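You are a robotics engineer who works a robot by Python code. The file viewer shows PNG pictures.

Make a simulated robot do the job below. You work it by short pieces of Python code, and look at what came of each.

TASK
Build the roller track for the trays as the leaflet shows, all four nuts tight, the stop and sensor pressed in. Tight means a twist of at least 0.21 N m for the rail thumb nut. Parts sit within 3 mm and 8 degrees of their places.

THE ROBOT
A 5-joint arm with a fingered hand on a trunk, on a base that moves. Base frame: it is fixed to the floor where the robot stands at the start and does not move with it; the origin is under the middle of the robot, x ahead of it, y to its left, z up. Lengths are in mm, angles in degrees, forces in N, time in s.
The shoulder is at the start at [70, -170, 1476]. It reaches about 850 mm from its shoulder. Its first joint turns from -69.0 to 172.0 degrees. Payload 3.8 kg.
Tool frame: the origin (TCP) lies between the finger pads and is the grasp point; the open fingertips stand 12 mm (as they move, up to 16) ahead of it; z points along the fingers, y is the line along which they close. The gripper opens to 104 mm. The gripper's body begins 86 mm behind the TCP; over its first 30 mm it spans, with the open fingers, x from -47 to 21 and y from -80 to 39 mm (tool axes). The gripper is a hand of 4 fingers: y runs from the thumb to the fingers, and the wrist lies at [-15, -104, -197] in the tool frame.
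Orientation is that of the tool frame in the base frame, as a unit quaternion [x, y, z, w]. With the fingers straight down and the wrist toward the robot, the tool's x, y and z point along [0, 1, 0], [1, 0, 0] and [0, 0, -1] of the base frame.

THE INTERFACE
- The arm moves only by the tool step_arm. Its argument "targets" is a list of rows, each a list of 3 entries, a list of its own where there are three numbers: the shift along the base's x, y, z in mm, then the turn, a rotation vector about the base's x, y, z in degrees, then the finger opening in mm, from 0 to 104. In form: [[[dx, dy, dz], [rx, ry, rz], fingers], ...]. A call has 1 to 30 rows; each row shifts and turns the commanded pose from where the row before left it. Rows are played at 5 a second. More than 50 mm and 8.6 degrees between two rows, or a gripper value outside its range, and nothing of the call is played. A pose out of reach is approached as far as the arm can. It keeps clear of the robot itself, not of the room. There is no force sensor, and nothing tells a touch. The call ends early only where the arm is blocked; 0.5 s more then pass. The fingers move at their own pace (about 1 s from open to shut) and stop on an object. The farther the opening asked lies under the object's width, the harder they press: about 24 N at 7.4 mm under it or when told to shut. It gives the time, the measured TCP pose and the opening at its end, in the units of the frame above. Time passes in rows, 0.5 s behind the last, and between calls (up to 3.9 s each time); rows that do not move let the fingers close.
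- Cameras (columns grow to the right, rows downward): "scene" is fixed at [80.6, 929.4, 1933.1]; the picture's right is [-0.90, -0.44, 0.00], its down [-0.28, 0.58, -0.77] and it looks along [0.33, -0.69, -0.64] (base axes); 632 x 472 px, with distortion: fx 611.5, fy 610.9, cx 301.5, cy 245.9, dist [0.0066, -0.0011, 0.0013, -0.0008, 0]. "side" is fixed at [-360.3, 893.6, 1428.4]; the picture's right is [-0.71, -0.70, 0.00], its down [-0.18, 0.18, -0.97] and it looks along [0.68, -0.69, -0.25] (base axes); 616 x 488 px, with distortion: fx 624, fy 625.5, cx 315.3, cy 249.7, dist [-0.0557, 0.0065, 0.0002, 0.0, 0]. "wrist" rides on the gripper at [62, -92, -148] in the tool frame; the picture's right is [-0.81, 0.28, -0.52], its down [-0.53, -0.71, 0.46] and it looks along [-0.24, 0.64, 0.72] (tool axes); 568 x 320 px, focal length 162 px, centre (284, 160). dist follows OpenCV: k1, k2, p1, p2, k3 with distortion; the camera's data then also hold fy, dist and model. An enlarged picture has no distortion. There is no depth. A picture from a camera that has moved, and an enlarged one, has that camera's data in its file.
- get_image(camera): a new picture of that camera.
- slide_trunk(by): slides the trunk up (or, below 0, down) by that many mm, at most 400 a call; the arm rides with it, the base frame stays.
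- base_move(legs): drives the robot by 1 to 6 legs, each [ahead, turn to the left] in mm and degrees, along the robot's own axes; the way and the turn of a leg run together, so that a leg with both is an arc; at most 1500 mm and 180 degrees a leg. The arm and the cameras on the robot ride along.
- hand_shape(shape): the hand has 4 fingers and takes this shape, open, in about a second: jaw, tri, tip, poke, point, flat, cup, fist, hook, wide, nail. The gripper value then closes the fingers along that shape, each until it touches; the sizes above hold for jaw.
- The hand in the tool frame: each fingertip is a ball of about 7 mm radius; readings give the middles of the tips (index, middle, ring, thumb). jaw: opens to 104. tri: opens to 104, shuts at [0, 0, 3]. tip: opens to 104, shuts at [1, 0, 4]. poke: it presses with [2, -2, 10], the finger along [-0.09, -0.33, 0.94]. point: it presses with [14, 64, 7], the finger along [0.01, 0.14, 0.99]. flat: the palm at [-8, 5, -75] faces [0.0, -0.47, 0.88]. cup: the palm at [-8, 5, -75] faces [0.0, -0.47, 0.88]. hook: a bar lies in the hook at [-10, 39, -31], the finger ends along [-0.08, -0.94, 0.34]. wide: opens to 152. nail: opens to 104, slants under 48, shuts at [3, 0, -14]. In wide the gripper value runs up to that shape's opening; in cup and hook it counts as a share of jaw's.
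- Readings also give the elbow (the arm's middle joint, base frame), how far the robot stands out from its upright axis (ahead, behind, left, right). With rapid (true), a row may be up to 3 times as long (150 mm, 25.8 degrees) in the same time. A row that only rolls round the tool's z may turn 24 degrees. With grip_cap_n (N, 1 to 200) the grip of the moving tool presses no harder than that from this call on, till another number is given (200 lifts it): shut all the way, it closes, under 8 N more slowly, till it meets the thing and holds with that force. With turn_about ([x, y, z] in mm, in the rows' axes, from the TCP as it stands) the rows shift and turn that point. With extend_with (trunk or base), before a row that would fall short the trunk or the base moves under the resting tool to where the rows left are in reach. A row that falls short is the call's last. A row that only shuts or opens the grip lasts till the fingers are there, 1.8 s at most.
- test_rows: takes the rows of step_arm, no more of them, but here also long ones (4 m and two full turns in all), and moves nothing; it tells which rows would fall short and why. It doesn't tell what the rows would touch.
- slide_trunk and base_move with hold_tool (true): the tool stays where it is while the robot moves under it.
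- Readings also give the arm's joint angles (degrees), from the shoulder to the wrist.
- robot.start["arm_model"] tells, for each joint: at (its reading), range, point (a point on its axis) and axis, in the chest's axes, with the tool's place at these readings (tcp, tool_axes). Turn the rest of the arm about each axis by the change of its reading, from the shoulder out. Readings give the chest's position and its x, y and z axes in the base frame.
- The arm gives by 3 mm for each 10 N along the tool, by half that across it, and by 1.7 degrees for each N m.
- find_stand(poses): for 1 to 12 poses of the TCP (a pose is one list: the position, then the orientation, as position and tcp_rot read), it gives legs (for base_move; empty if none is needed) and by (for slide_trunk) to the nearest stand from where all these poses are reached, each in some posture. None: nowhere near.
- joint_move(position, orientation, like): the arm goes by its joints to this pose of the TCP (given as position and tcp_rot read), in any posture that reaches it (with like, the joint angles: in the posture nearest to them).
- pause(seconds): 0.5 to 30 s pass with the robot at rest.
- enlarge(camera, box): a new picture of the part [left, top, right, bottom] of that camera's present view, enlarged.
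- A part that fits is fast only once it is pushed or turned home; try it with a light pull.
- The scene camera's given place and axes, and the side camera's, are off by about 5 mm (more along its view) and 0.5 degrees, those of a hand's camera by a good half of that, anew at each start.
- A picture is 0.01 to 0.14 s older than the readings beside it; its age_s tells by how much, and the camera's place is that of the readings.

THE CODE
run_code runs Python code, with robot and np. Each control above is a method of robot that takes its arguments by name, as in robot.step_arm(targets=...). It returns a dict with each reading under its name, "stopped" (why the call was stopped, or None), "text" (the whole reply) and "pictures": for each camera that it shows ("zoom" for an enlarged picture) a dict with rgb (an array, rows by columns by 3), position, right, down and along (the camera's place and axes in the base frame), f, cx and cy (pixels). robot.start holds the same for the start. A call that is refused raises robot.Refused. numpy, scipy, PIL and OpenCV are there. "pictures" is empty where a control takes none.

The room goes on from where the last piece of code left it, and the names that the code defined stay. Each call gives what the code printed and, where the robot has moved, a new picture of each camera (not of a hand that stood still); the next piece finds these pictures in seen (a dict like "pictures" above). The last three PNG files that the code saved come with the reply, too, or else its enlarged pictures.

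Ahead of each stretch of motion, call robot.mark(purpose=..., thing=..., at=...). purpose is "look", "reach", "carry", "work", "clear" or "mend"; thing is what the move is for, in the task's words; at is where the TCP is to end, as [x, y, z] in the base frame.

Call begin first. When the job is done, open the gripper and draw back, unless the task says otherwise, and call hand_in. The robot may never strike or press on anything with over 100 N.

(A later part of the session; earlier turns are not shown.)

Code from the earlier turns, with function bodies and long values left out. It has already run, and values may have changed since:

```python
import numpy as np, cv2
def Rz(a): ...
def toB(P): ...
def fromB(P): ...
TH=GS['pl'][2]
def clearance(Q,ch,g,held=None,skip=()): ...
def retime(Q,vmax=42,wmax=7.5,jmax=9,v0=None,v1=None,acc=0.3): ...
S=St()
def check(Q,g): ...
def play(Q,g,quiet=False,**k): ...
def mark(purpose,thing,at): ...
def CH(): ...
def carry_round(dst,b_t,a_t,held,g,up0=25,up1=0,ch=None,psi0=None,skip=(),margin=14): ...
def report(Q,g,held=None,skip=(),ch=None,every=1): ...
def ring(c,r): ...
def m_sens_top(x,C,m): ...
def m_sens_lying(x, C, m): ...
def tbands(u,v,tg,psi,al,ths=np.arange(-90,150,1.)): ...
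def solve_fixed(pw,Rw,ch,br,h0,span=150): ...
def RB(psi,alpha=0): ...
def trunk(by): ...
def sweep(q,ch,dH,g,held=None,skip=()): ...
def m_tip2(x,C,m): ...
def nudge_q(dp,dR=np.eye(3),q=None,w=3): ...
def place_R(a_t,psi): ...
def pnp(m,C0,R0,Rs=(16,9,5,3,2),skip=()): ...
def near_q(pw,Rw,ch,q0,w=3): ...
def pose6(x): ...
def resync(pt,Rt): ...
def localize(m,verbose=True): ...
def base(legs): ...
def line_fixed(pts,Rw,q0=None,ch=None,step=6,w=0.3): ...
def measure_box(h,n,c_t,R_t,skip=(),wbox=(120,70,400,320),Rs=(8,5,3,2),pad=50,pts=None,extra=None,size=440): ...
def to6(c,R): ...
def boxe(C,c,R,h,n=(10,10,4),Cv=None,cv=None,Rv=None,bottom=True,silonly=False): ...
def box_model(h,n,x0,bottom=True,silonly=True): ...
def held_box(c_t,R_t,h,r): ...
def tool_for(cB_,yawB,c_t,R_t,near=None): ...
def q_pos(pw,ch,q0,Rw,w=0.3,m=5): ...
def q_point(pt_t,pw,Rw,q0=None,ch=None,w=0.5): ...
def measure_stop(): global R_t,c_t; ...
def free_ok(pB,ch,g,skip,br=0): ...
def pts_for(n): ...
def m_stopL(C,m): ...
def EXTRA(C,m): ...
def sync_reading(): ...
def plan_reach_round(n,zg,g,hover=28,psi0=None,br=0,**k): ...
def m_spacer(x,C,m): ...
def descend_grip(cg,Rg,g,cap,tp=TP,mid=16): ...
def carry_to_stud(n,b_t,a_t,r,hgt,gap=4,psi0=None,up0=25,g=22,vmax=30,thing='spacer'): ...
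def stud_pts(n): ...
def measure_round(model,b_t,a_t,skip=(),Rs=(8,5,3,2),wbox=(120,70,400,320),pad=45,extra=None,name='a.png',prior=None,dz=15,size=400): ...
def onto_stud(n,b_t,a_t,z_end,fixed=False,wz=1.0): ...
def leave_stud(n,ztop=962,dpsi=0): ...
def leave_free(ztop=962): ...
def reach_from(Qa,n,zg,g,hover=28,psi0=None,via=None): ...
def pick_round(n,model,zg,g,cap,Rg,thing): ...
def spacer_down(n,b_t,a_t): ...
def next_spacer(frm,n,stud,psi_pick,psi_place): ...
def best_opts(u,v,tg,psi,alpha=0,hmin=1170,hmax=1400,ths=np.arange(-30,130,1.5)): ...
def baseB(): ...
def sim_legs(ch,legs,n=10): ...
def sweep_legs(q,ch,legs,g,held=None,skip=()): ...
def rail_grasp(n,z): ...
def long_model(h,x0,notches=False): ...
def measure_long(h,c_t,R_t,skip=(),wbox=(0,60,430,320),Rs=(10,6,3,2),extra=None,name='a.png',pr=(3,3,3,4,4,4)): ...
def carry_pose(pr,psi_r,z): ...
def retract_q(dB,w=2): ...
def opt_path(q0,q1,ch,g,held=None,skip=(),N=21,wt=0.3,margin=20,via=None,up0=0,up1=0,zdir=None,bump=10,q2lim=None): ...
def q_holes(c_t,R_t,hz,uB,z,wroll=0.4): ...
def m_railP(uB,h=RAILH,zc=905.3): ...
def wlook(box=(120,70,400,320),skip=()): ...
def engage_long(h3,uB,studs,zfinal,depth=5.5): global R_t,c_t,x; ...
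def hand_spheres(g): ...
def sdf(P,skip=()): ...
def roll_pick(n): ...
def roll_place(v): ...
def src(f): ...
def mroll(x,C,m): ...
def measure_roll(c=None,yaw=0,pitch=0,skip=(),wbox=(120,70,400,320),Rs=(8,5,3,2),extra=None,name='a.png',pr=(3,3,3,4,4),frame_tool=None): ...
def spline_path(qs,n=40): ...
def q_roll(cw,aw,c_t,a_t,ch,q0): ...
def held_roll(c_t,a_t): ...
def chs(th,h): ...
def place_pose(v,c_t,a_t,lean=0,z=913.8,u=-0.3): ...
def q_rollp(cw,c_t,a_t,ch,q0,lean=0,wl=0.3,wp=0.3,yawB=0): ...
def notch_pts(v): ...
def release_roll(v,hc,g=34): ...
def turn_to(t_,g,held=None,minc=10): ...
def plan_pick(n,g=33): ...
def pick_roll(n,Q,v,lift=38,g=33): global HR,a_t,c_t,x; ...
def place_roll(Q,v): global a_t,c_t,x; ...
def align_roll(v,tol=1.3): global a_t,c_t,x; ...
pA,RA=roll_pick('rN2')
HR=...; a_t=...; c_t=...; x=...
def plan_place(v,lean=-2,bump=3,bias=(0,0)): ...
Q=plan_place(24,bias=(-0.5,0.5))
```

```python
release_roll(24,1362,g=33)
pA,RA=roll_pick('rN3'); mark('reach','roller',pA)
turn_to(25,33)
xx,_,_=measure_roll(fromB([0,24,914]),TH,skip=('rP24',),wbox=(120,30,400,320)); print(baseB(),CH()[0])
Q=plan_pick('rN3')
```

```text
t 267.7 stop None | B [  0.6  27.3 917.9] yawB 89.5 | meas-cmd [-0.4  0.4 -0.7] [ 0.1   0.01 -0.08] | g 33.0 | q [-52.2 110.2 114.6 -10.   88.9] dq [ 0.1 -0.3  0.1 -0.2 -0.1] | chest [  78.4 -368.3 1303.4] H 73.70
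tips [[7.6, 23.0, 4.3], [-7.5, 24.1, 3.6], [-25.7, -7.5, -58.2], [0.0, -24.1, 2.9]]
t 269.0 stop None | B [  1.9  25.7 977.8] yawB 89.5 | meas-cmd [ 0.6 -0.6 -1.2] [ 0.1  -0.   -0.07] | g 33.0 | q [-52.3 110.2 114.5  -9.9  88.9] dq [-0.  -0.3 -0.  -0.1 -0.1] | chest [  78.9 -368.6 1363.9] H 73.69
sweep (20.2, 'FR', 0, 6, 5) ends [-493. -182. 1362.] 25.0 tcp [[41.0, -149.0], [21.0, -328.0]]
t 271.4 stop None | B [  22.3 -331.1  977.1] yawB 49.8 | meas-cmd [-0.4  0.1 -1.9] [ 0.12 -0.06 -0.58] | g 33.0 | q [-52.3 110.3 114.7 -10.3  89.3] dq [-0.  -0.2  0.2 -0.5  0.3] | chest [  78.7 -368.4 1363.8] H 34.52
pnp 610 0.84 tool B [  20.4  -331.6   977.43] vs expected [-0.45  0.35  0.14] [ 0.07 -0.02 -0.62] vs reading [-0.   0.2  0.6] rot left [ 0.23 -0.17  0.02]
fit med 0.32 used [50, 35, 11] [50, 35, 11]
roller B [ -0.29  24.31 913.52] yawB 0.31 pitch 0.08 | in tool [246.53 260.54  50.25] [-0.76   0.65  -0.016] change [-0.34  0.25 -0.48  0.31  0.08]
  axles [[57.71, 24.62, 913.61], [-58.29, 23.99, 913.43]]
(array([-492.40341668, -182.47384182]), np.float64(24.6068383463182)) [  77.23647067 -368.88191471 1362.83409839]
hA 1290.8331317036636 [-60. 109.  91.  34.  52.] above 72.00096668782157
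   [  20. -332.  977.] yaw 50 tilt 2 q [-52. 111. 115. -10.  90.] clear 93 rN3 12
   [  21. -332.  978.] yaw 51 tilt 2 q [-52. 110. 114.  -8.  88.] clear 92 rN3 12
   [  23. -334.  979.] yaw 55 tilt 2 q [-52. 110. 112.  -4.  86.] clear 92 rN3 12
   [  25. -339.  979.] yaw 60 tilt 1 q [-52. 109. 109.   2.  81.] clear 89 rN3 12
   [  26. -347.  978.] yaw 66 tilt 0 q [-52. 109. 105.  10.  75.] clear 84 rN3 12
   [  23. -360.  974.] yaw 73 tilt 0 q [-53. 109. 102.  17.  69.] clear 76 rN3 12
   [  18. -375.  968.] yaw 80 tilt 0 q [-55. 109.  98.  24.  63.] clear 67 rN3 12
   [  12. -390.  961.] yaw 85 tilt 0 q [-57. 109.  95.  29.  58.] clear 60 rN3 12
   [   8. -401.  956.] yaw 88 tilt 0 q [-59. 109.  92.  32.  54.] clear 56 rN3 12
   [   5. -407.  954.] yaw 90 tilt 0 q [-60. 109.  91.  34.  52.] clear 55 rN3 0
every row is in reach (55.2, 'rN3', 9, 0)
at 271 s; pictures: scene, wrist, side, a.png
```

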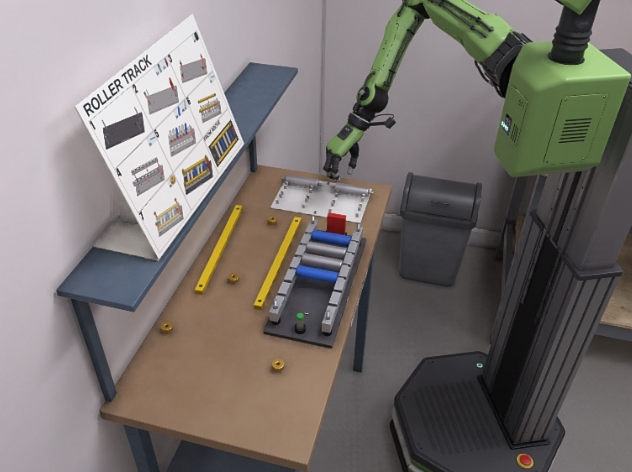

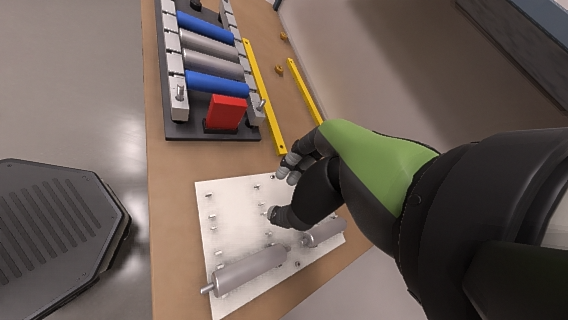

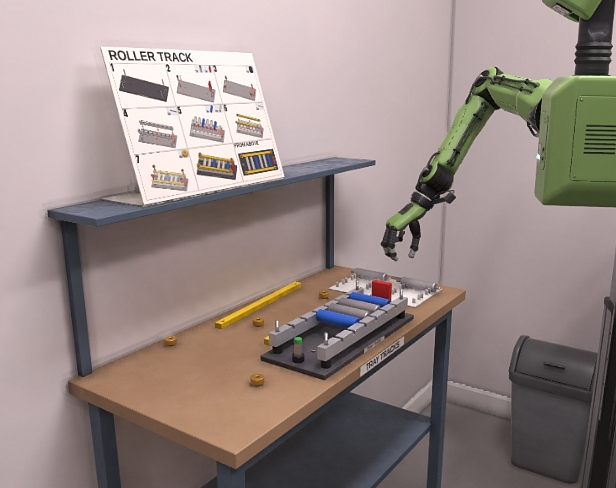

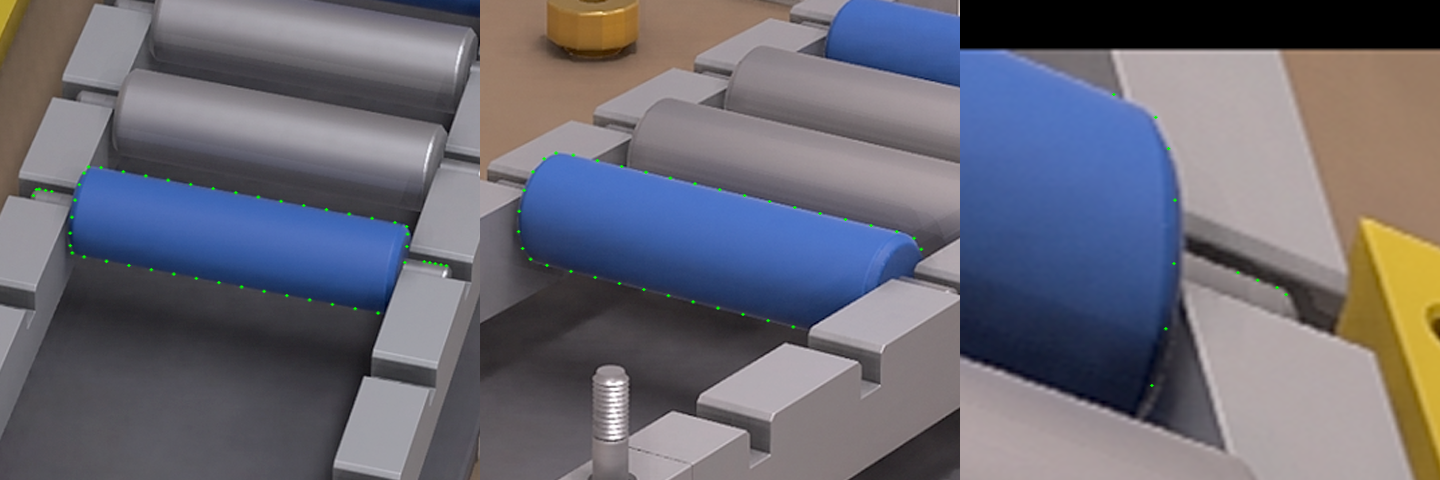

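```python
if pick_roll('rN3',Q,72,lift=102):
    turn_to(61.5,25,HR)
    x,c_t,a_t=measure_roll(frame_tool=(c_t,a_t)); HR=held_roll(c_t,a_t)
    Q=plan_place(72,bias=(-0.4,0.2))
```

```text
t 273.5 stop None | B [   6.4 -407.8  952.7] yawB 90.1 | meas-cmd [-0.5 -3.4 -2.2] [ 0.02 -0.1   0.03] | g 33.0 | q [-59.8 108.6  91.3  33.9  52.2] dq [-0.1 -0.2 -0.1  0.  -0.3] | chest [  79.3 -366.9 1364.3] H 34.56
pnp 428 0.79 tool B [   3.76 -406.86  953.73] vs expected [-1.25 -0.2   0.12] [ 0.12 -0.01  0.07] vs reading [-1.1  1.5  1.3] rot left [-0.09 -0.11 -0.04]
fit med 0.21 used [63, 57, 40] [68, 68, 43]
roller B [   4.72 -407.94  876.93] yawB -0.06 pitch -0.05 | in tool [-1.01 -1.35 76.79] [-1.    -0.003  0.   ] change [-0.34 -0.17 -0.1  -0.06 -0.05]
  axles [[62.72, -408.0, 876.88], [-53.28, -407.88, 876.99]]
t 274.9 stop None | B [   7.  -406.6  882.8] yawB 90.0 | meas-cmd [2.  0.4 1.4] [-0.18 -0.18 -0.15] | g 33.0 | q [-59.8 108.7  91.3  33.9  52.3] dq [ 0.1  0.3  0.  -0.3  0.2] | chest [  78.7 -367.6 1291.7] H 34.56
t 276.2 stop None | B [   7.5 -408.2  882.1] yawB 90.0 | meas-cmd [ 2.4 -0.9  0.9] [-0.19 -0.2  -0.15] | g 22.1 | q [-59.8 108.7  91.3  33.9  52.3] dq [ 0.1  0.3  0.  -0.3  0.2] | chest [  79.1 -367.8 1291.7] H 34.56
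tips [[7.9, 19.3, 4.2], [-8.2, 18.5, 3.4], [-25.7, -6.7, -62.1], [-0.1, -19.7, 3.4]]
t 277.9 stop None | B [   5.3 -408.3  982.3] yawB 90.0 | meas-cmd [-0.4 -0.6 -1.7] [-0.22 -0.11 -0.15] | g 22.0 | q [-59.9 108.6  91.4  33.8  52.2] dq [-0.   0.2  0.1 -0.4  0.1] | chest [  79.9 -368.7 1394.7] H 34.56
pnp 431 0.75 tool B [   2.51 -407.58  982.73] vs expected [-1.25 -0.72 -0.71] [-0.15  0.01 -0.05] vs reading [-1.2  1.2  0.7] rot left [0.02 0.02 0.01]
fit med 0.35 used [43, 55, 36] [57, 59, 36]
roller B [   3.62 -409.25  978.57] yawB -0.26 pitch -1.09 | in tool [-1.12 -1.67  4.16] [-1.    -0.005  0.018] change [ 0.16 -0.3   0.34 -0.14 -1.02]
  axles [[61.61, -409.51, 977.46], [-54.37, -408.98, 979.67]]
sweep (18.5, 'stop', 0, 25, 6) ends [-492. -183. 1394.] 61.5 tcp [[48.0, -240.0], [38.0, -66.0]]
t 280.1 stop None | B [ 46.  -75.4 983.7] yawB 125.6 | meas-cmd [3.4 2.2 0.8] [ 0.41  0.08 -0.05] | g 22.0 | q [-59.7 108.4  91.2  34.1  52.1] dq [ 0.3 -0.1 -0.6  0.6  0. ] | chest [  80.  -368.9 1394.7] H 70.20
pnp 348 0.73 tool B [ 41.71 -75.77 983.75] vs expected [1.09 2.19 1.02] [0.37 0.04 0.06] vs reading [-2.5 -0.1  0.4] rot left [0.02 0.28 0.07]
fit med 0.3 used [51, 54, 34] [57, 60, 36]
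roller B [ 43.38 -76.5  979.49] yawB 35.61 pitch -1.02 | in tool [-0.91 -1.57  4.26] [-1.    -0.001  0.024] change [-0.21 -0.08 -0.1   0.25 -0.34]
  axles [[90.53, -42.73, 978.46], [-3.76, -110.27, 980.52]]
hB 1222.023925941663 [-45. 129. 116.  -6. 105.] above 172.16338405324655 (2.8, 'rP24', 0, 13)
   [ 42. -76. 984.] yaw 126 tilt 0 q [-60. 108.  92.  33.  52.] clear 31 shelf 24
   [ 37. -51. 998.] yaw 122 tilt 0 q [-57. 110.  95.  29.  58.] clear 39 shelf 24
   [  25.    2. 1033.] yaw 111 tilt 0 q [-51. 114. 103.  18.  74.] clear 70 shelf 24
   [  11.   45. 1066.] yaw 99 tilt 1 q [-47. 121. 111.   4.  91.] clear 103 leaflet 24
   [   0.   70. 1087.] yaw 91 tilt 2 q [-45. 128. 116.  -5. 103.] clear 130 leaflet 24
   [  -2.   74. 1090.] yaw 90 tilt 2 q [-45. 129. 116.  -6. 105.] clear 135 leaflet 24
every row is in reach (30.7, 'shelf', 0, 24)
at 280 s; pictures: scene, wrist, side, b.png, a.png
```

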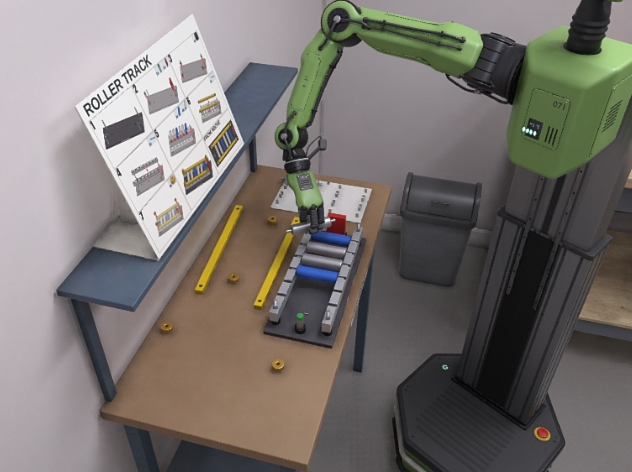

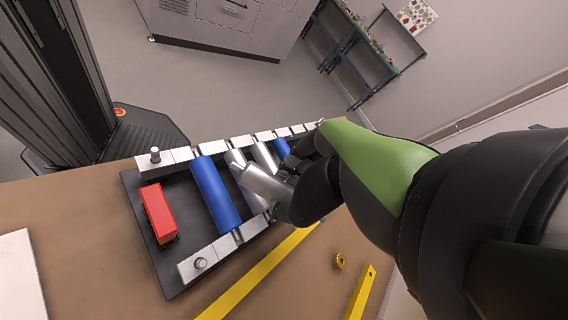

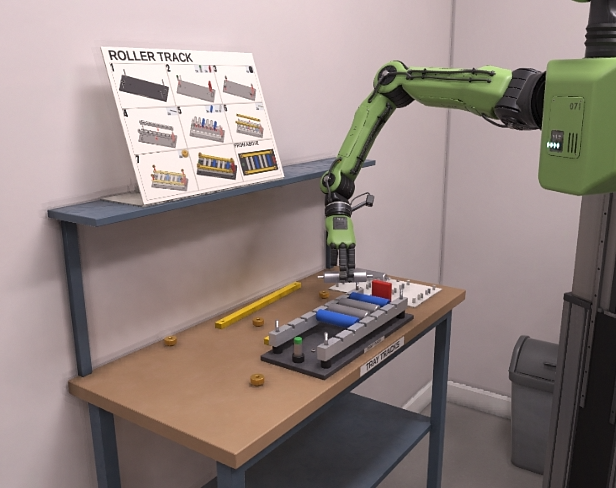

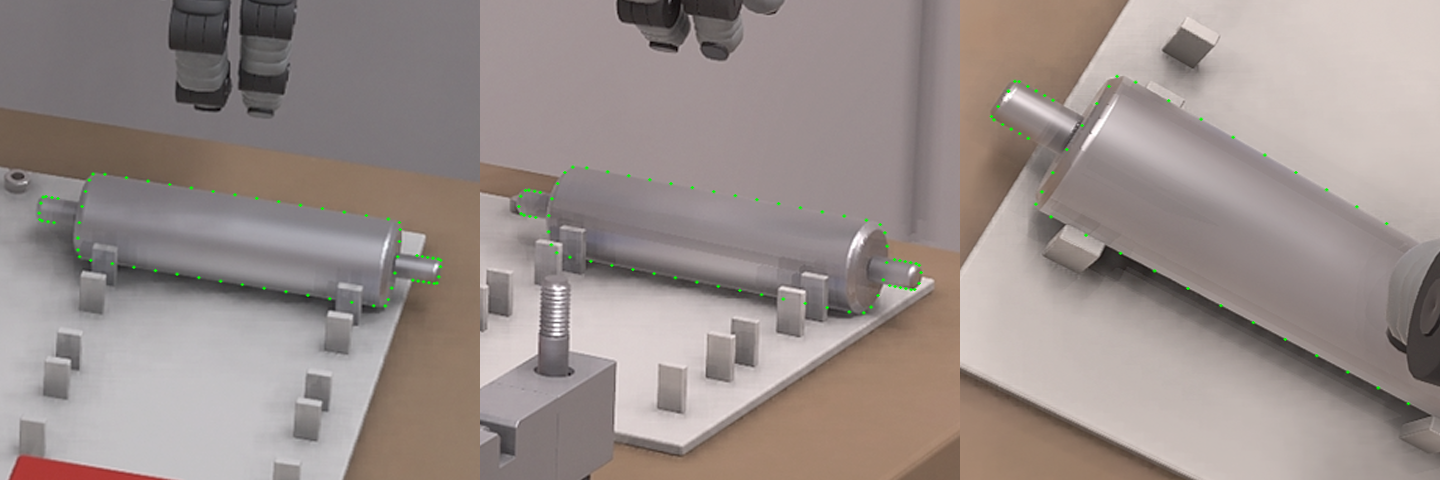

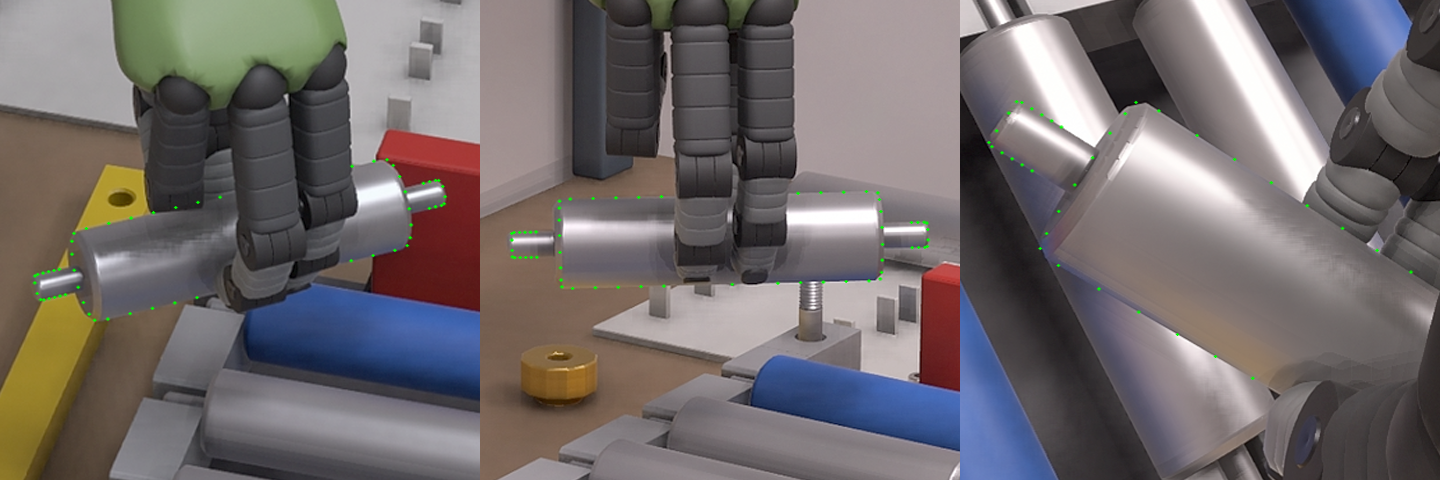

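```python
place_roll(Q,72)
```

```text
t 282.3 stop None | B [   1.3   76.4 1089.7] yawB 90.1 | meas-cmd [ 1.6  1.7 -1.2] [-0.09  0.25  0.04] | g 22.0 | q [-45.  129.  116.   -5.6 105.1] dq [ 0.1 -0.2 -0.5  0.6 -0.1] | chest [  79.1 -368.1 1395.1] H 70.15
pnp 375 0.63 tool B [  -0.93   75.53 1090.17] vs expected [ 0.78  1.68 -0.03] [0.12 0.25 0.04] vs reading [-0.4 -0.2  0.8] rot left [0.47 0.29 0.2 ]
fit med 0.25 used [51, 50, 30] [57, 57, 36]
roller B [   0.62   73.7  1085.88] yawB -0.15 pitch -0.11 | in tool [-1.44 -1.65  4.4 ] [-1.    -0.001  0.026] change [ 0.54  0.01 -0.12  0.01 -0.1 ]
  axles [[58.62, 73.55, 1085.77], [-57.38, 73.85, 1085.99]]
nudge [ 0.25 -0.92  0.26  0.09 -1.1 ] [-0.06  0.23 -0.19  0.04 -0.18  0.44]
t 283.2 stop None | B [   1.3   73.3 1089.6] yawB 90.2 | meas-cmd [ 1.1 -0.8 -1. ] [ 0.64  0.25 -0.04] | g 22.0 | q [-44.8 128.  116.2  -5.6 104.2] dq [ 0.3 -1.1  0.   0.2 -0.8] | chest [  79.4 -368.5 1395.1] H 70.15
pnp 375 0.63 tool B [  -1.49   73.43 1089.52] vs expected [ 0.09 -1.04 -0.53] [ 0.65  0.46 -0.01] vs reading [-1.   0.6  0.2] rot left [0.49 0.3  0.21]
fit med 0.27 used [51, 50, 30] [58, 57, 36]
roller B [   0.01   71.63 1085.14] yawB -0.09 pitch -0.33 | in tool [-1.41 -1.65  4.47] [-1.    -0.001  0.026] change [-0.03 -0.01 -0.07 -0.03 -0.05]
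  axles [[58.01, 71.54, 1084.8], [-57.99, 71.73, 1085.48]]
t 285.6 stop None | B [  1.6  75.3 919.4] yawB 90.2 | meas-cmd [1.4 0.3 0.1] [0.39 0.11 0.18] | g 22.1 | q [-44.8 128.2 116.1  -5.5 104.4] dq [ 0.3 -0.5 -0.2  0.4 -0.5] | chest [  78.9 -366.8 1224.2] H 70.15
pnp 218 0.76 tool B [ -1.28  74.62 919.44] vs expected [0.22 1.19 1.07] [0.41 0.22 0.22] vs reading [-1.  -0.2  0.3] rot left [0.19 0.12 0.08]
fit med 0.16 used [33, 30, 26] [40, 36, 28]
roller B [  0.2   72.48 915.35] yawB 0.01 pitch -0.39 | in tool [-1.39 -2.03  4.18] [-1.    -0.002  0.026] change [ 0.04 -0.37  0.29 -0.03  0.  ]
  axles [[58.2, 72.49, 914.96], [-57.79, 72.47, 915.74]]
at 286 s; pictures: scene, wrist, side, b.png, a.png
```

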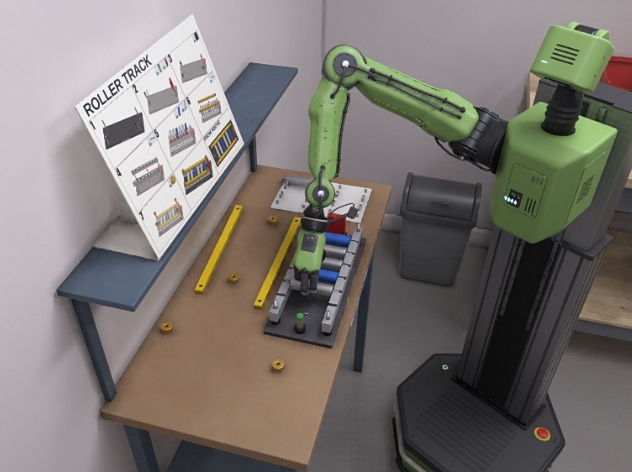

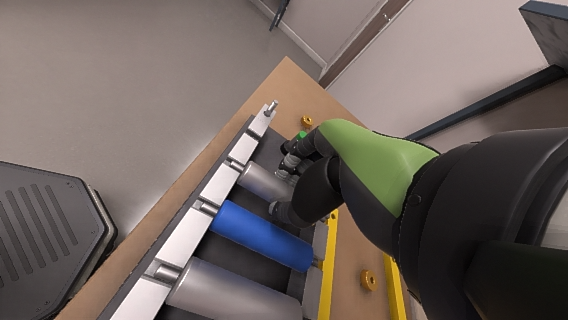

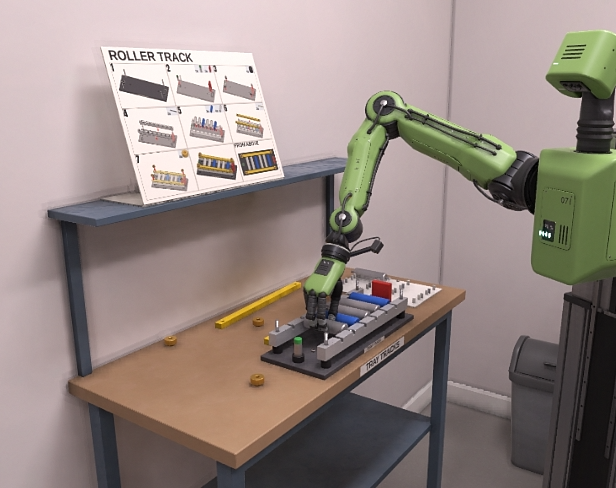

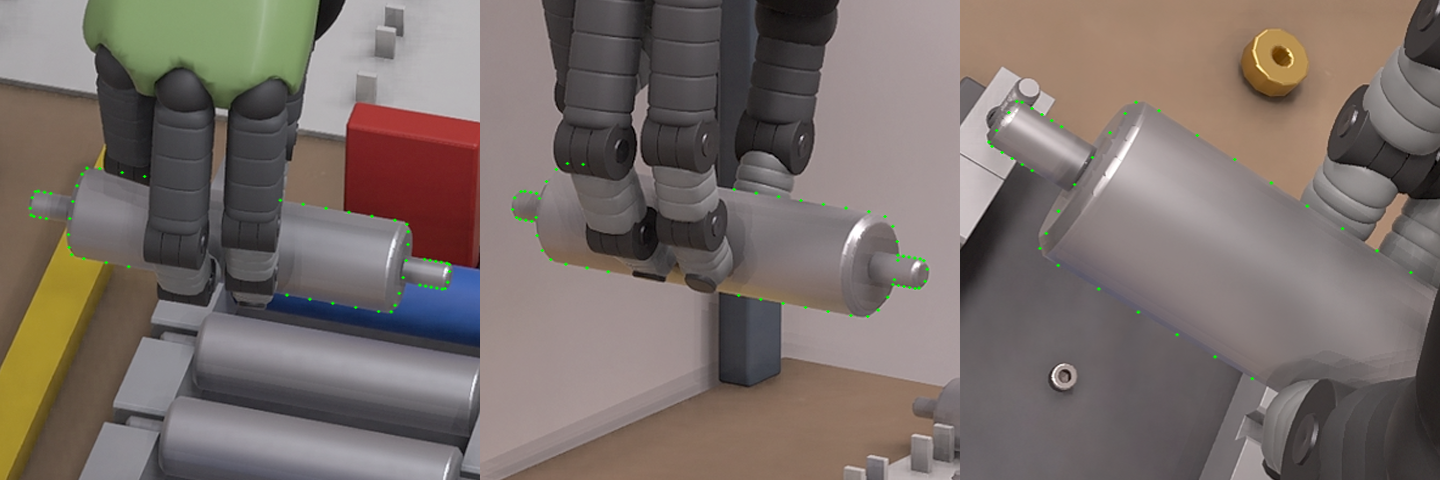

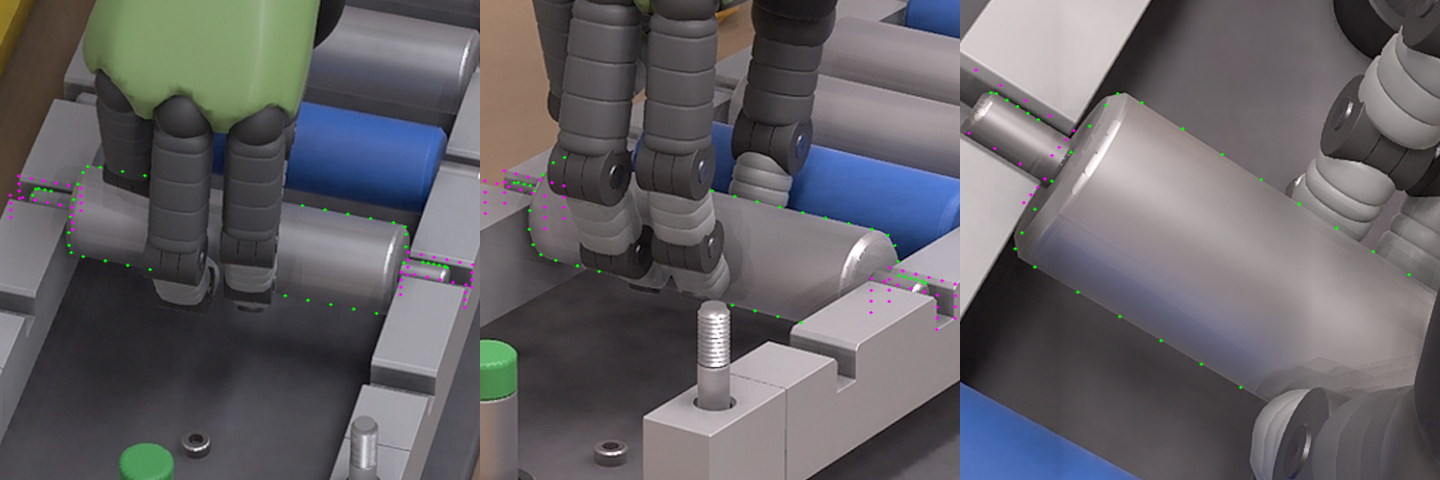

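```python
release_roll(72,1273,g=33)
pA,RA=roll_pick('rF3'); mark('reach','roller',pA)
turn_to(42,33)
xx,_,_=measure_roll(fromB([0,72,914]),TH,skip=('rP72',),wbox=(120,30,400,320)); print(baseB(),CH()[0])
Q=plan_pick('rF3')
```

```text
t 286.9 stop None | B [  1.7  75.  919.3] yawB 90.1 | meas-cmd [ 1.1  0.2 -0.7] [ 0.16  0.   -0.08] | g 33.4 | q [-44.9 128.2 116.1  -5.5 104.4] dq [ 0.  -0.1 -0.1  0.2 -0.1] | chest [  79.  -367.  1224.3] H 70.15
tips [[8.3, 23.1, 4.3], [-8.3, 24.0, 3.2], [-25.3, -6.8, -56.1], [-0.2, -24.6, 3.3]]
t 287.9 stop None | B [  1.9  73.9 968.6] yawB 90.2 | meas-cmd [ 1.  -0.6 -0.3] [0.15 0.13 0.04] | g 33.4 | q [-44.9 127.9 116.1  -5.6 104.1] dq [ 0.  -0.4 -0.1  0.1 -0.4] | chest [  79.4 -367.2 1273.2] H 70.15
sweep (28.7, 'rP72', 0, 0, 1) ends [-492. -181. 1273.] 42.0 tcp [[33.0, -6.0], [54.0, -92.0]]
t 289.5 stop None | B [ 56.3 -91.8 967.7] yawB 72.0 | meas-cmd [ 0.2 -0.6 -0.1] [0.14 0.07 0.04] | g 33.4 | q [-44.9 128.  116.   -5.5 104.3] dq [ 0.  -0.3 -0.2  0.2 -0.2] | chest [  79.4 -367.4 1272.2] H 52.02
pnp 630 0.75 tool B [ 54.16 -91.97 967.56] vs expected [-0.18 -0.19 -1.18] [0.2  0.12 0.03] vs reading [-0.3  0.5  0.2] rot left [0.07 0.02 0.03]
fit med 0.16 used [42, 34, 54] [50, 34, 54]
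roller B [ -0.    71.91 913.62] yawB 0.28 pitch 0.01 | in tool [103.01 140.53  48.39] [-0.95   0.313  0.008] change [ 0.01 -0.09 -0.38  0.28  0.01]
  axles [[58.0, 72.19, 913.63], [-58.0, 71.63, 913.61]]
(array([-491.84354895, -181.9994791 ]), np.float64(42.104106831412984)) [  77.70630345 -368.31824013 1271.832396  ]
hA 1234.986507297478 [-58. 100.  54.  63.  60.] above 36.84588869769914
   [ 54. -92. 968.] yaw 72 tilt 2 q [-45. 128. 116.  -6. 104.] clear 28 rP-72 0
   [ 54. -93. 968.] yaw 74 tilt 2 q [-45. 127. 116.  -3. 103.] clear 28 rP-72 0
   [ 53. -96. 969.] yaw 77 tilt 1 q [-44. 126. 114.   1.  99.] clear 29 rP-72 0
   [  51. -102.  971.] yaw 83 tilt 2 q [-44. 124. 111.   8.  94.] clear 32 rP-72 0
   [  48. -110.  974.] yaw 90 tilt 4 q [-43. 121. 108.  17.  87.] clear 33 FR 12
   [  46. -120.  977.] yaw 96 tilt 7 q [-43. 118. 105.  26.  81.] clear 28 FR 12
   [  44. -133.  980.] yaw 101 tilt 10 q [-43. 115. 101.  35.  75.] clear 24 FR 12
   [  43. -150.  980.] yaw 106 tilt 14 q [-43. 112.  97.  43.  69.] clear 21 FR 12
   [  46. -176.  976.] yaw 109 tilt 17 q [-44. 108.  92.  52.  64.] clear 28 stop 12
   [  57. -212.  964.] yaw 110 tilt 18 q [-47. 106.  85.  60.  60.] clear 20 stop 0
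   [  71. -246.  948.] yaw 108 tilt 16 q [-51. 106.  79.  63.  59.] clear 38 shelf 24
   [  88. -281.  934.] yaw 106 tilt 13 q [-54. 105.  73.  64.  58.] clear 34 shelf 25
   [ 109. -315.  926.] yaw 102 tilt 10 q [-56. 104.  67.  65.  58.] clear 29 shelf 25
   [ 130. -349.  922.] yaw 98 tilt 6 q [-58. 103.  62.  65.  59.] clear 25 shelf 25
   [ 147. -379.  919.] yaw 94 tilt 3 q [-58. 102.  58.  64.  59.] clear 18 rF3 12
   [ 157. -398.  919.] yaw 91 tilt 1 q [-58. 100.  55.  64.  59.] clear 19 rF3 12
   [ 161. -408.  918.] yaw 90 tilt 0 q [-58. 100.  54.  63.  60.] clear 23 rF3 12
every row is in reach (18.0, 'rF3', 14, 12)
at 290 s; pictures: scene, wrist, side, a.png
```

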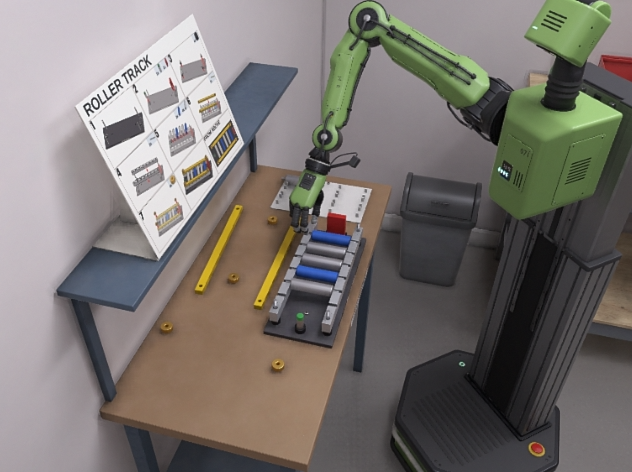

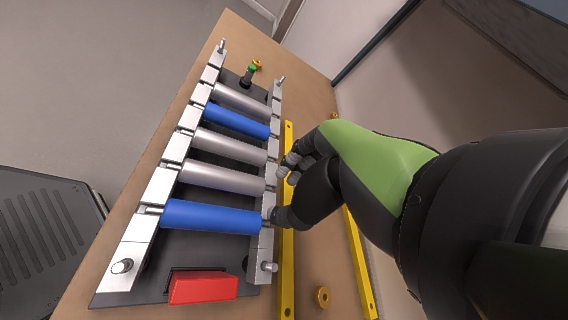

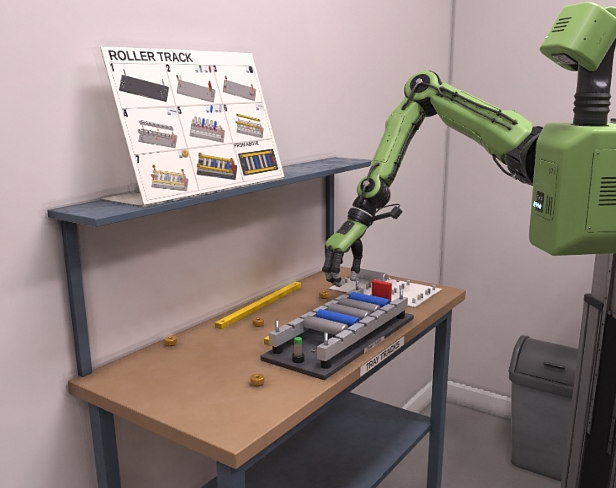

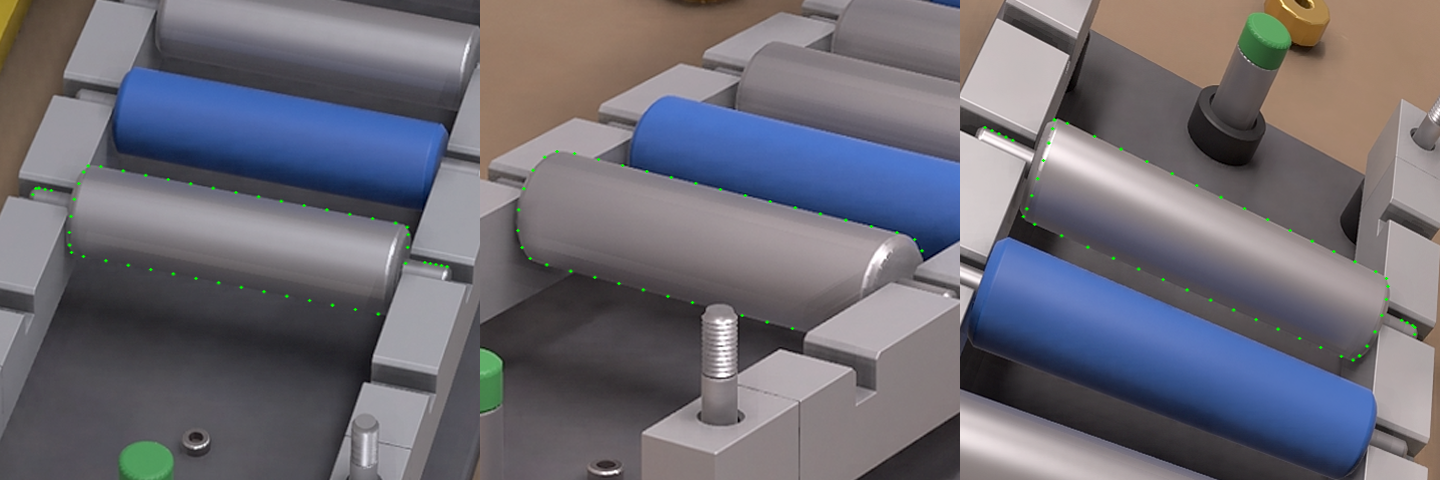

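```python
if pick_roll('rF3',Q,120,lift=39):
    pB,RBw=place_pose(120,c_t,a_t,-2)
    for t_ in (62,63,64,65):
        hB,qB=solve_fixed(pB,RBw,chs(t_,1273),1,1220); print(t_,hB,qB.round(),clearance(qB[None],CH(),25,HR),clearance(qB[None],chs(t_,hB),33)); sweep_legs(qB,CH(),[[0,t_-baseB()[1]]],25,HR)
```

```text
t 293.3 stop None | B [ 162.6 -406.4  917.5] yawB 90.0 | meas-cmd [-0.1  1.  -2.4] [-0.06 -0.45 -0.03] | g 33.4 | q [-58.2  99.9  54.   62.7  59.3] dq [-0.   0.   0.3 -0.5 -0.3] | chest [  79.  -368.3 1273.5] H 52.06
pnp 280 0.8 tool B [ 160.34 -407.34  918.52] vs expected [-0.89  0.32  0.12] [-0.04 -0.28  0.22] vs reading [-0.3 -0.3  1.3] rot left [-0.05 -0.09 -0.04]
fit med 0.2 used [62, 60, 38] [63, 68, 40]
roller B [ 161.42 -408.88  876.83] yawB -0.05 pitch 0.0 | in tool [-0.91 -1.51 41.7 ] [-1.    -0.005  0.004] change [ 0.11  0.01 -0.02 -0.02  0.  ]
  axles [[219.42, -408.94, 876.83], [103.42, -408.83, 876.83]]
t 294.4 stop None | B [ 162.4 -407.1  881.2] yawB 90.2 | meas-cmd [ 0.8 -2.1 -0.5] [-0.09 -0.13 -0.03] | g 33.4 | q [-58.2 100.   53.9  62.9  59.3] dq [ 0.   0.1 -0.1  0.   0. ] | chest [  78.4 -366.7 1236.4] H 52.06
t 295.3 stop None | B [ 162.8 -407.3  880.7] yawB 90.2 | meas-cmd [ 1.  -2.  -0.7] [-0.09 -0.15 -0.03] | g 24.4 | q [-58.2  99.9  53.9  62.8  59.3] dq [ 0.   0.  -0.1 -0.1  0. ] | chest [  78.8 -366.9 1236.4] H 52.06
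tips [[9.3, 18.7, 3.8], [-9.1, 17.9, 4.0], [-24.7, -6.9, -55.8], [0.0, -21.2, 2.7]]
t 296.4 stop None | B [ 165.4 -406.7  918.8] yawB 90.2 | meas-cmd [3.9 1.  0.9] [ 0.11  0.18 -0.03] | g 23.1 | q [-58.1 100.   53.6  63.4  59.6] dq [ 0.1  0.1 -0.4  0.5  0.3] | chest [  78.5 -368.9 1273.3] H 52.06
pnp 246 0.79 tool B [ 160.84 -407.45  919.65] vs expected [ 0.49 -0.11 -0.67] [0.07 0.25 0.15] vs reading [-2.6 -0.5  1.2] rot left [0.11 0.22 0.09]
fit med 0.22 used [47, 55, 35] [57, 58, 36]
roller B [ 161.78 -408.75  914.93] yawB -0.23 pitch -0.5 | in tool [-0.92 -1.3   4.72] [-1.    -0.009  0.012] change [-0.03  0.21 -0.22 -0.24 -0.46]
  axles [[219.78, -408.99, 914.43], [103.78, -408.52, 915.44]]
62 1180.6717193749485 [-42. 136. 112.   0. 114.] (64.8, 'rP-72', 0, 26) (2.7, 'rP72', 0, 13)
sweep (60.9, 'NL', 0, 39, 9) ends [-493. -183. 1273.] 62.0 tcp [[44.0, 32.0], [-1.0, 121.0]]
63 1195.147414976597 [-43. 134. 112.  -1. 112.] (49.3, 'rP-72', 0, 26) (2.7, 'rP72', 0, 13)
sweep (49.1, 'rP-24', 0, 25, 1) ends [-493. -183. 1273.] 63.0 tcp [[46.0, 27.0], [-1.0, 121.0]]
64 1208.2307467775845 [-45. 132. 112.  -3. 111.] (36.0, 'rP-72', 0, 25) (2.7, 'rP72', 0, 13)
sweep (36.0, 'rP24', 0, 27, 4) ends [-493. -183. 1273.] 64.0 tcp [[48.0, 23.0], [-1.0, 121.0]]
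65 1220.215163737551 [-46. 130. 112.  -4. 109.] (24.7, 'rP-72', 0, 25) (2.7, 'rP72', 0, 13)
sweep (24.0, 'rP24', 0, 25, 4) ends [-493. -183. 1273.] 65.0 tcp [[49.0, 18.0], [-1.0, 121.0]]
at 296 s; pictures: scene, wrist, side, b.png, a.png
```

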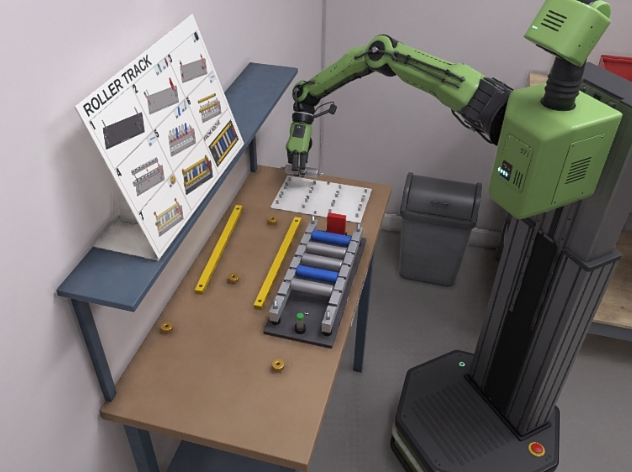

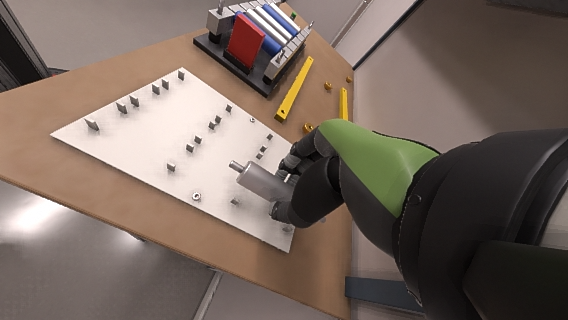

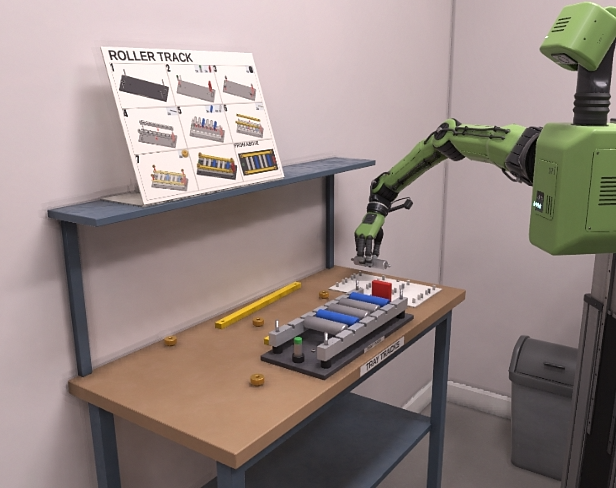

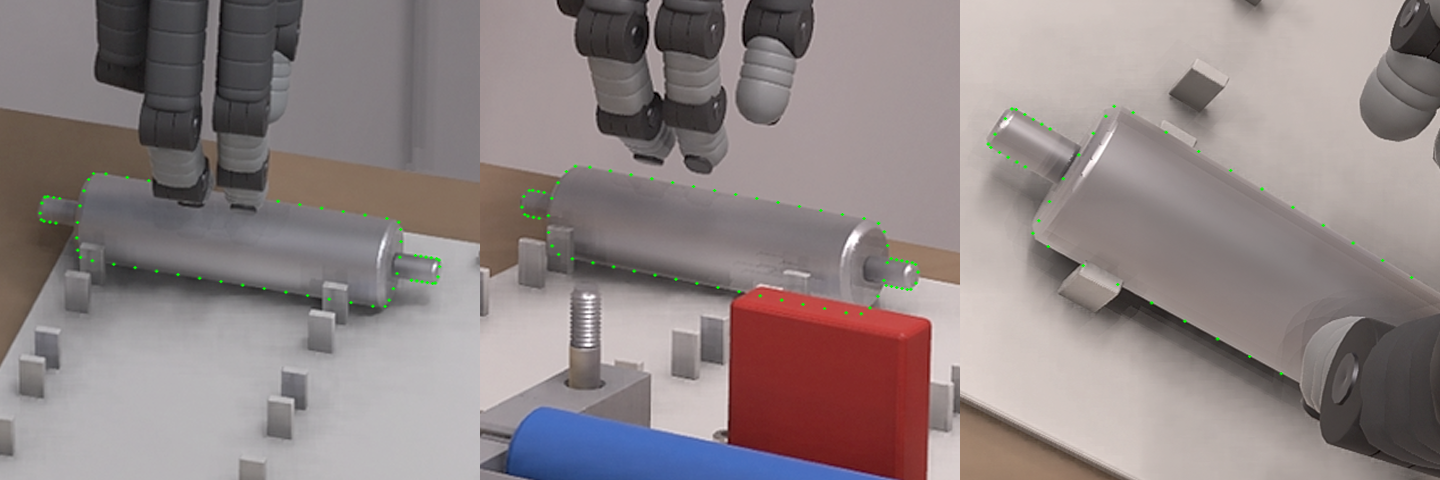

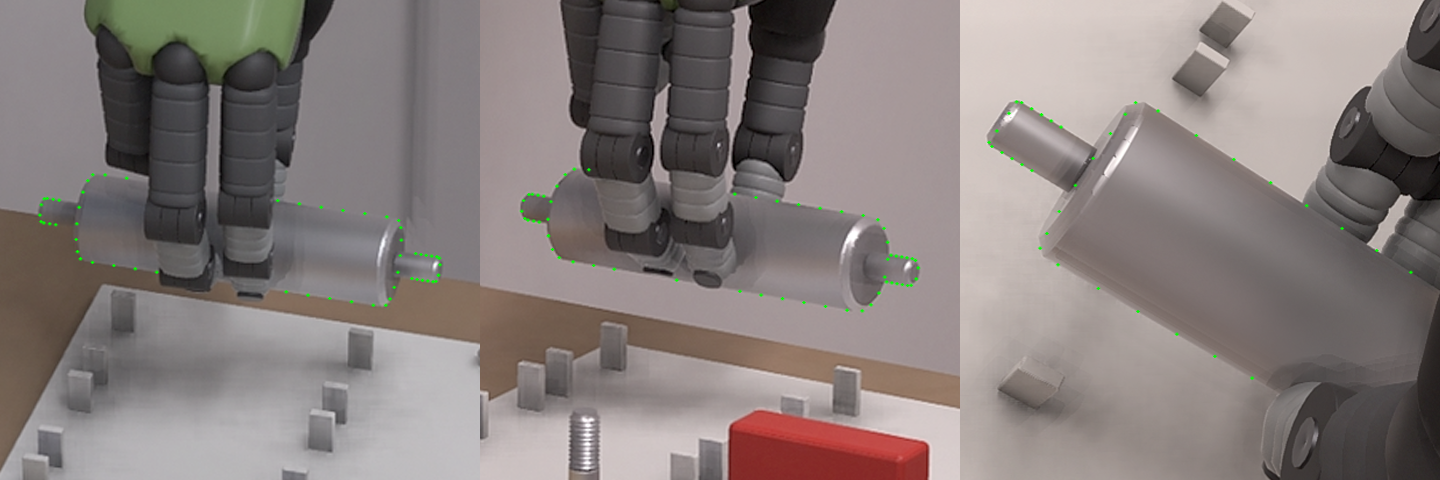

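```python
hB,qB=solve_fixed(pB,RBw,chs(63.3,1273),1,1220)
Q=retime(opt_path2(S.q,qB,CH(),25,held=HR,margin=24,N=27,bump=15),vmax=38); report(Q,25,HR); print(check(Q,0),clearance(Q,CH(),25,HR))
print(clearance(qB[None],chs(63.3,hB),33,None,('rP72',)))
```

```text
[ 161. -407.  920.] yaw 90 tilt 0 q [-58. 100.  54.  63.  59.] clear 26 shelf 24
   [ 161. -399.  920.] yaw 90 tilt 0 q [-58. 100.  55.  62.  60.] clear 25 shelf 24
   [ 162. -380.  920.] yaw 89 tilt 1 q [-57. 101.  58.  60.  62.] clear 24 shelf 46
   [ 162. -352.  921.] yaw 88 tilt 2 q [-55. 102.  62.  56.  65.] clear 24 shelf 46
   [ 161. -317.  923.] yaw 86 tilt 3 q [-53. 103.  68.  50.  69.] clear 26 shelf 46
   [ 158. -281.  926.] yaw 83 tilt 4 q [-50. 104.  74.  43.  74.] clear 28 shelf 24
   [ 154. -247.  932.] yaw 79 tilt 6 q [-48. 104.  81.  35.  78.] clear 32 shelf 24
   [ 151. -215.  940.] yaw 74 tilt 7 q [-45. 105.  87.  27.  83.] clear 28 railF 32
   [ 150. -187.  950.] yaw 70 tilt 7 q [-43. 107.  93.  18.  88.] clear 22 FR 32
   [ 145. -161.  962.] yaw 66 tilt 7 q [-42. 109.  98.  10.  94.] clear 33 FR 38
   [ 134. -135.  973.] yaw 63 tilt 7 q [-42. 114. 104.   1. 100.] clear 41 railF 36
   [ 114. -108.  983.] yaw 62 tilt 4 q [-42. 121. 109.  -4. 107.] clear 43 rP-72 36
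   [ 94. -89. 989.] yaw 65 tilt 2 q [-43. 128. 111.  -4. 110.] clear 42 rP-72 36
   [ 81. -80. 991.] yaw 68 tilt 1 q [-43. 132. 112.  -3. 112.] clear 44 rP-72 25
   [ 76. -77. 992.] yaw 69 tilt 2 q [-44. 133. 112.  -2. 112.] clear 45 rP-72 26
every row is in reach (21.8, 'FR', 8, 32)
(5.8, 'sens', 0, 7)
at 296 s; pictures: scene, wrist, side
```

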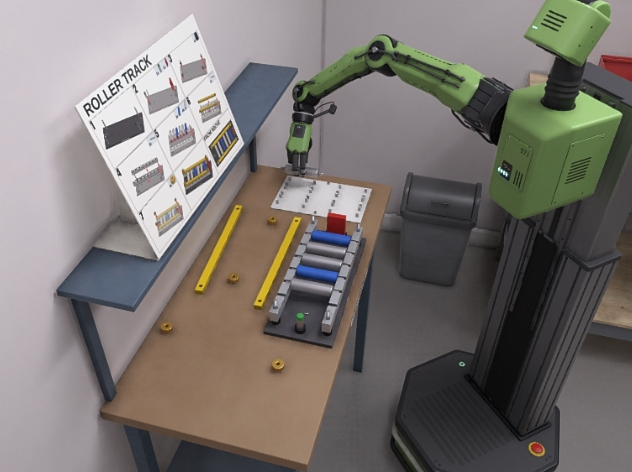

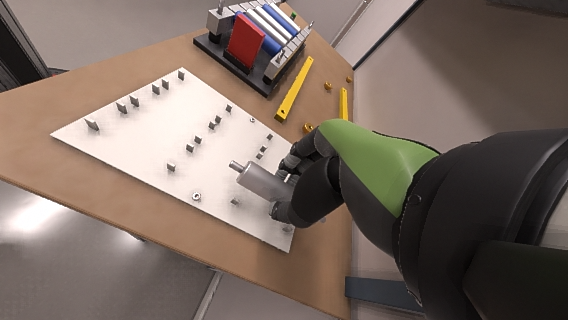

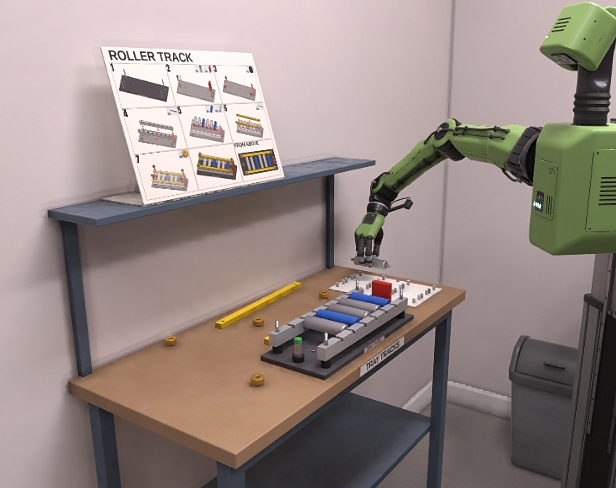

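```python
play(Q,0); turn_to(63.3,25,HR)
x,c_t,a_t=measure_roll(frame_tool=(c_t,a_t),extra=notch_pts(120),name='b.png'); HR=held_roll(c_t,a_t)
pB,RBw=place_pose(120,c_t,a_t,-2); hB,qB=solve_fixed(pB,RBw,CH(),1,1220); print(hB,qB-S.q,CH()[0][2]-hB)
```

```text
t 299.7 stop None | B [ 76.9 -75.7 992.2] yawB 68.8 | meas-cmd [-1.2 -1.5  0.9] [ 0.35 -0.05 -0.51] | g 23.1 | q [-43.5 133.1 112.7  -2.5 112.1] dq [ 0.  -0.2  0.4 -0.7  0.1] | chest [  79.4 -367.3 1272.2] H 52.05
sweep (45.1, 'rP-24', 0, 25, 1) ends [-493. -183. 1273.] 63.3 tcp [[46.0, 26.0], [-1.0, 121.0]]
t 301.6 stop None | B [ -1.2 126.2 992.2] yawB 90.4 | meas-cmd [ 0.6 -0.8 -2.9] [-0.07 -0.21 -0.48] | g 23.1 | q [-43.9 133.4 112.7  -2.9 112.2] dq [-0.4  0.1  0.4 -1.1  0.2] | chest [  78.2 -367.  1276.1] H 73.59
pnp 278 0.57 tool B [ -4.31 125.56 991.15] vs expected [-0.91 -1.01 -1.06] [-0.02 -0.15 -0.47] vs reading [-1.3 -0.2 -0.7] rot left [0.2  0.17 0.11]
fit med 0.28 used [52, 52, 33] [57, 57, 36]
roller B [ -3.12 123.59 987.21] yawB -0.43 pitch 0.18 | in tool [-1.11 -1.81  4.04] [-1.    -0.013  0.014] change [ 0.26 -0.45  0.7  -0.21 -0.12]
  axles [[54.88, 123.16, 987.38], [-61.12, 124.03, 987.03]]
1205.4297541633382 [-0.12781305 -1.42599302 -0.37981412  0.53868468 -1.62520454] 70.20836745897213
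at 302 s; pictures: scene, wrist, side, b.png
```

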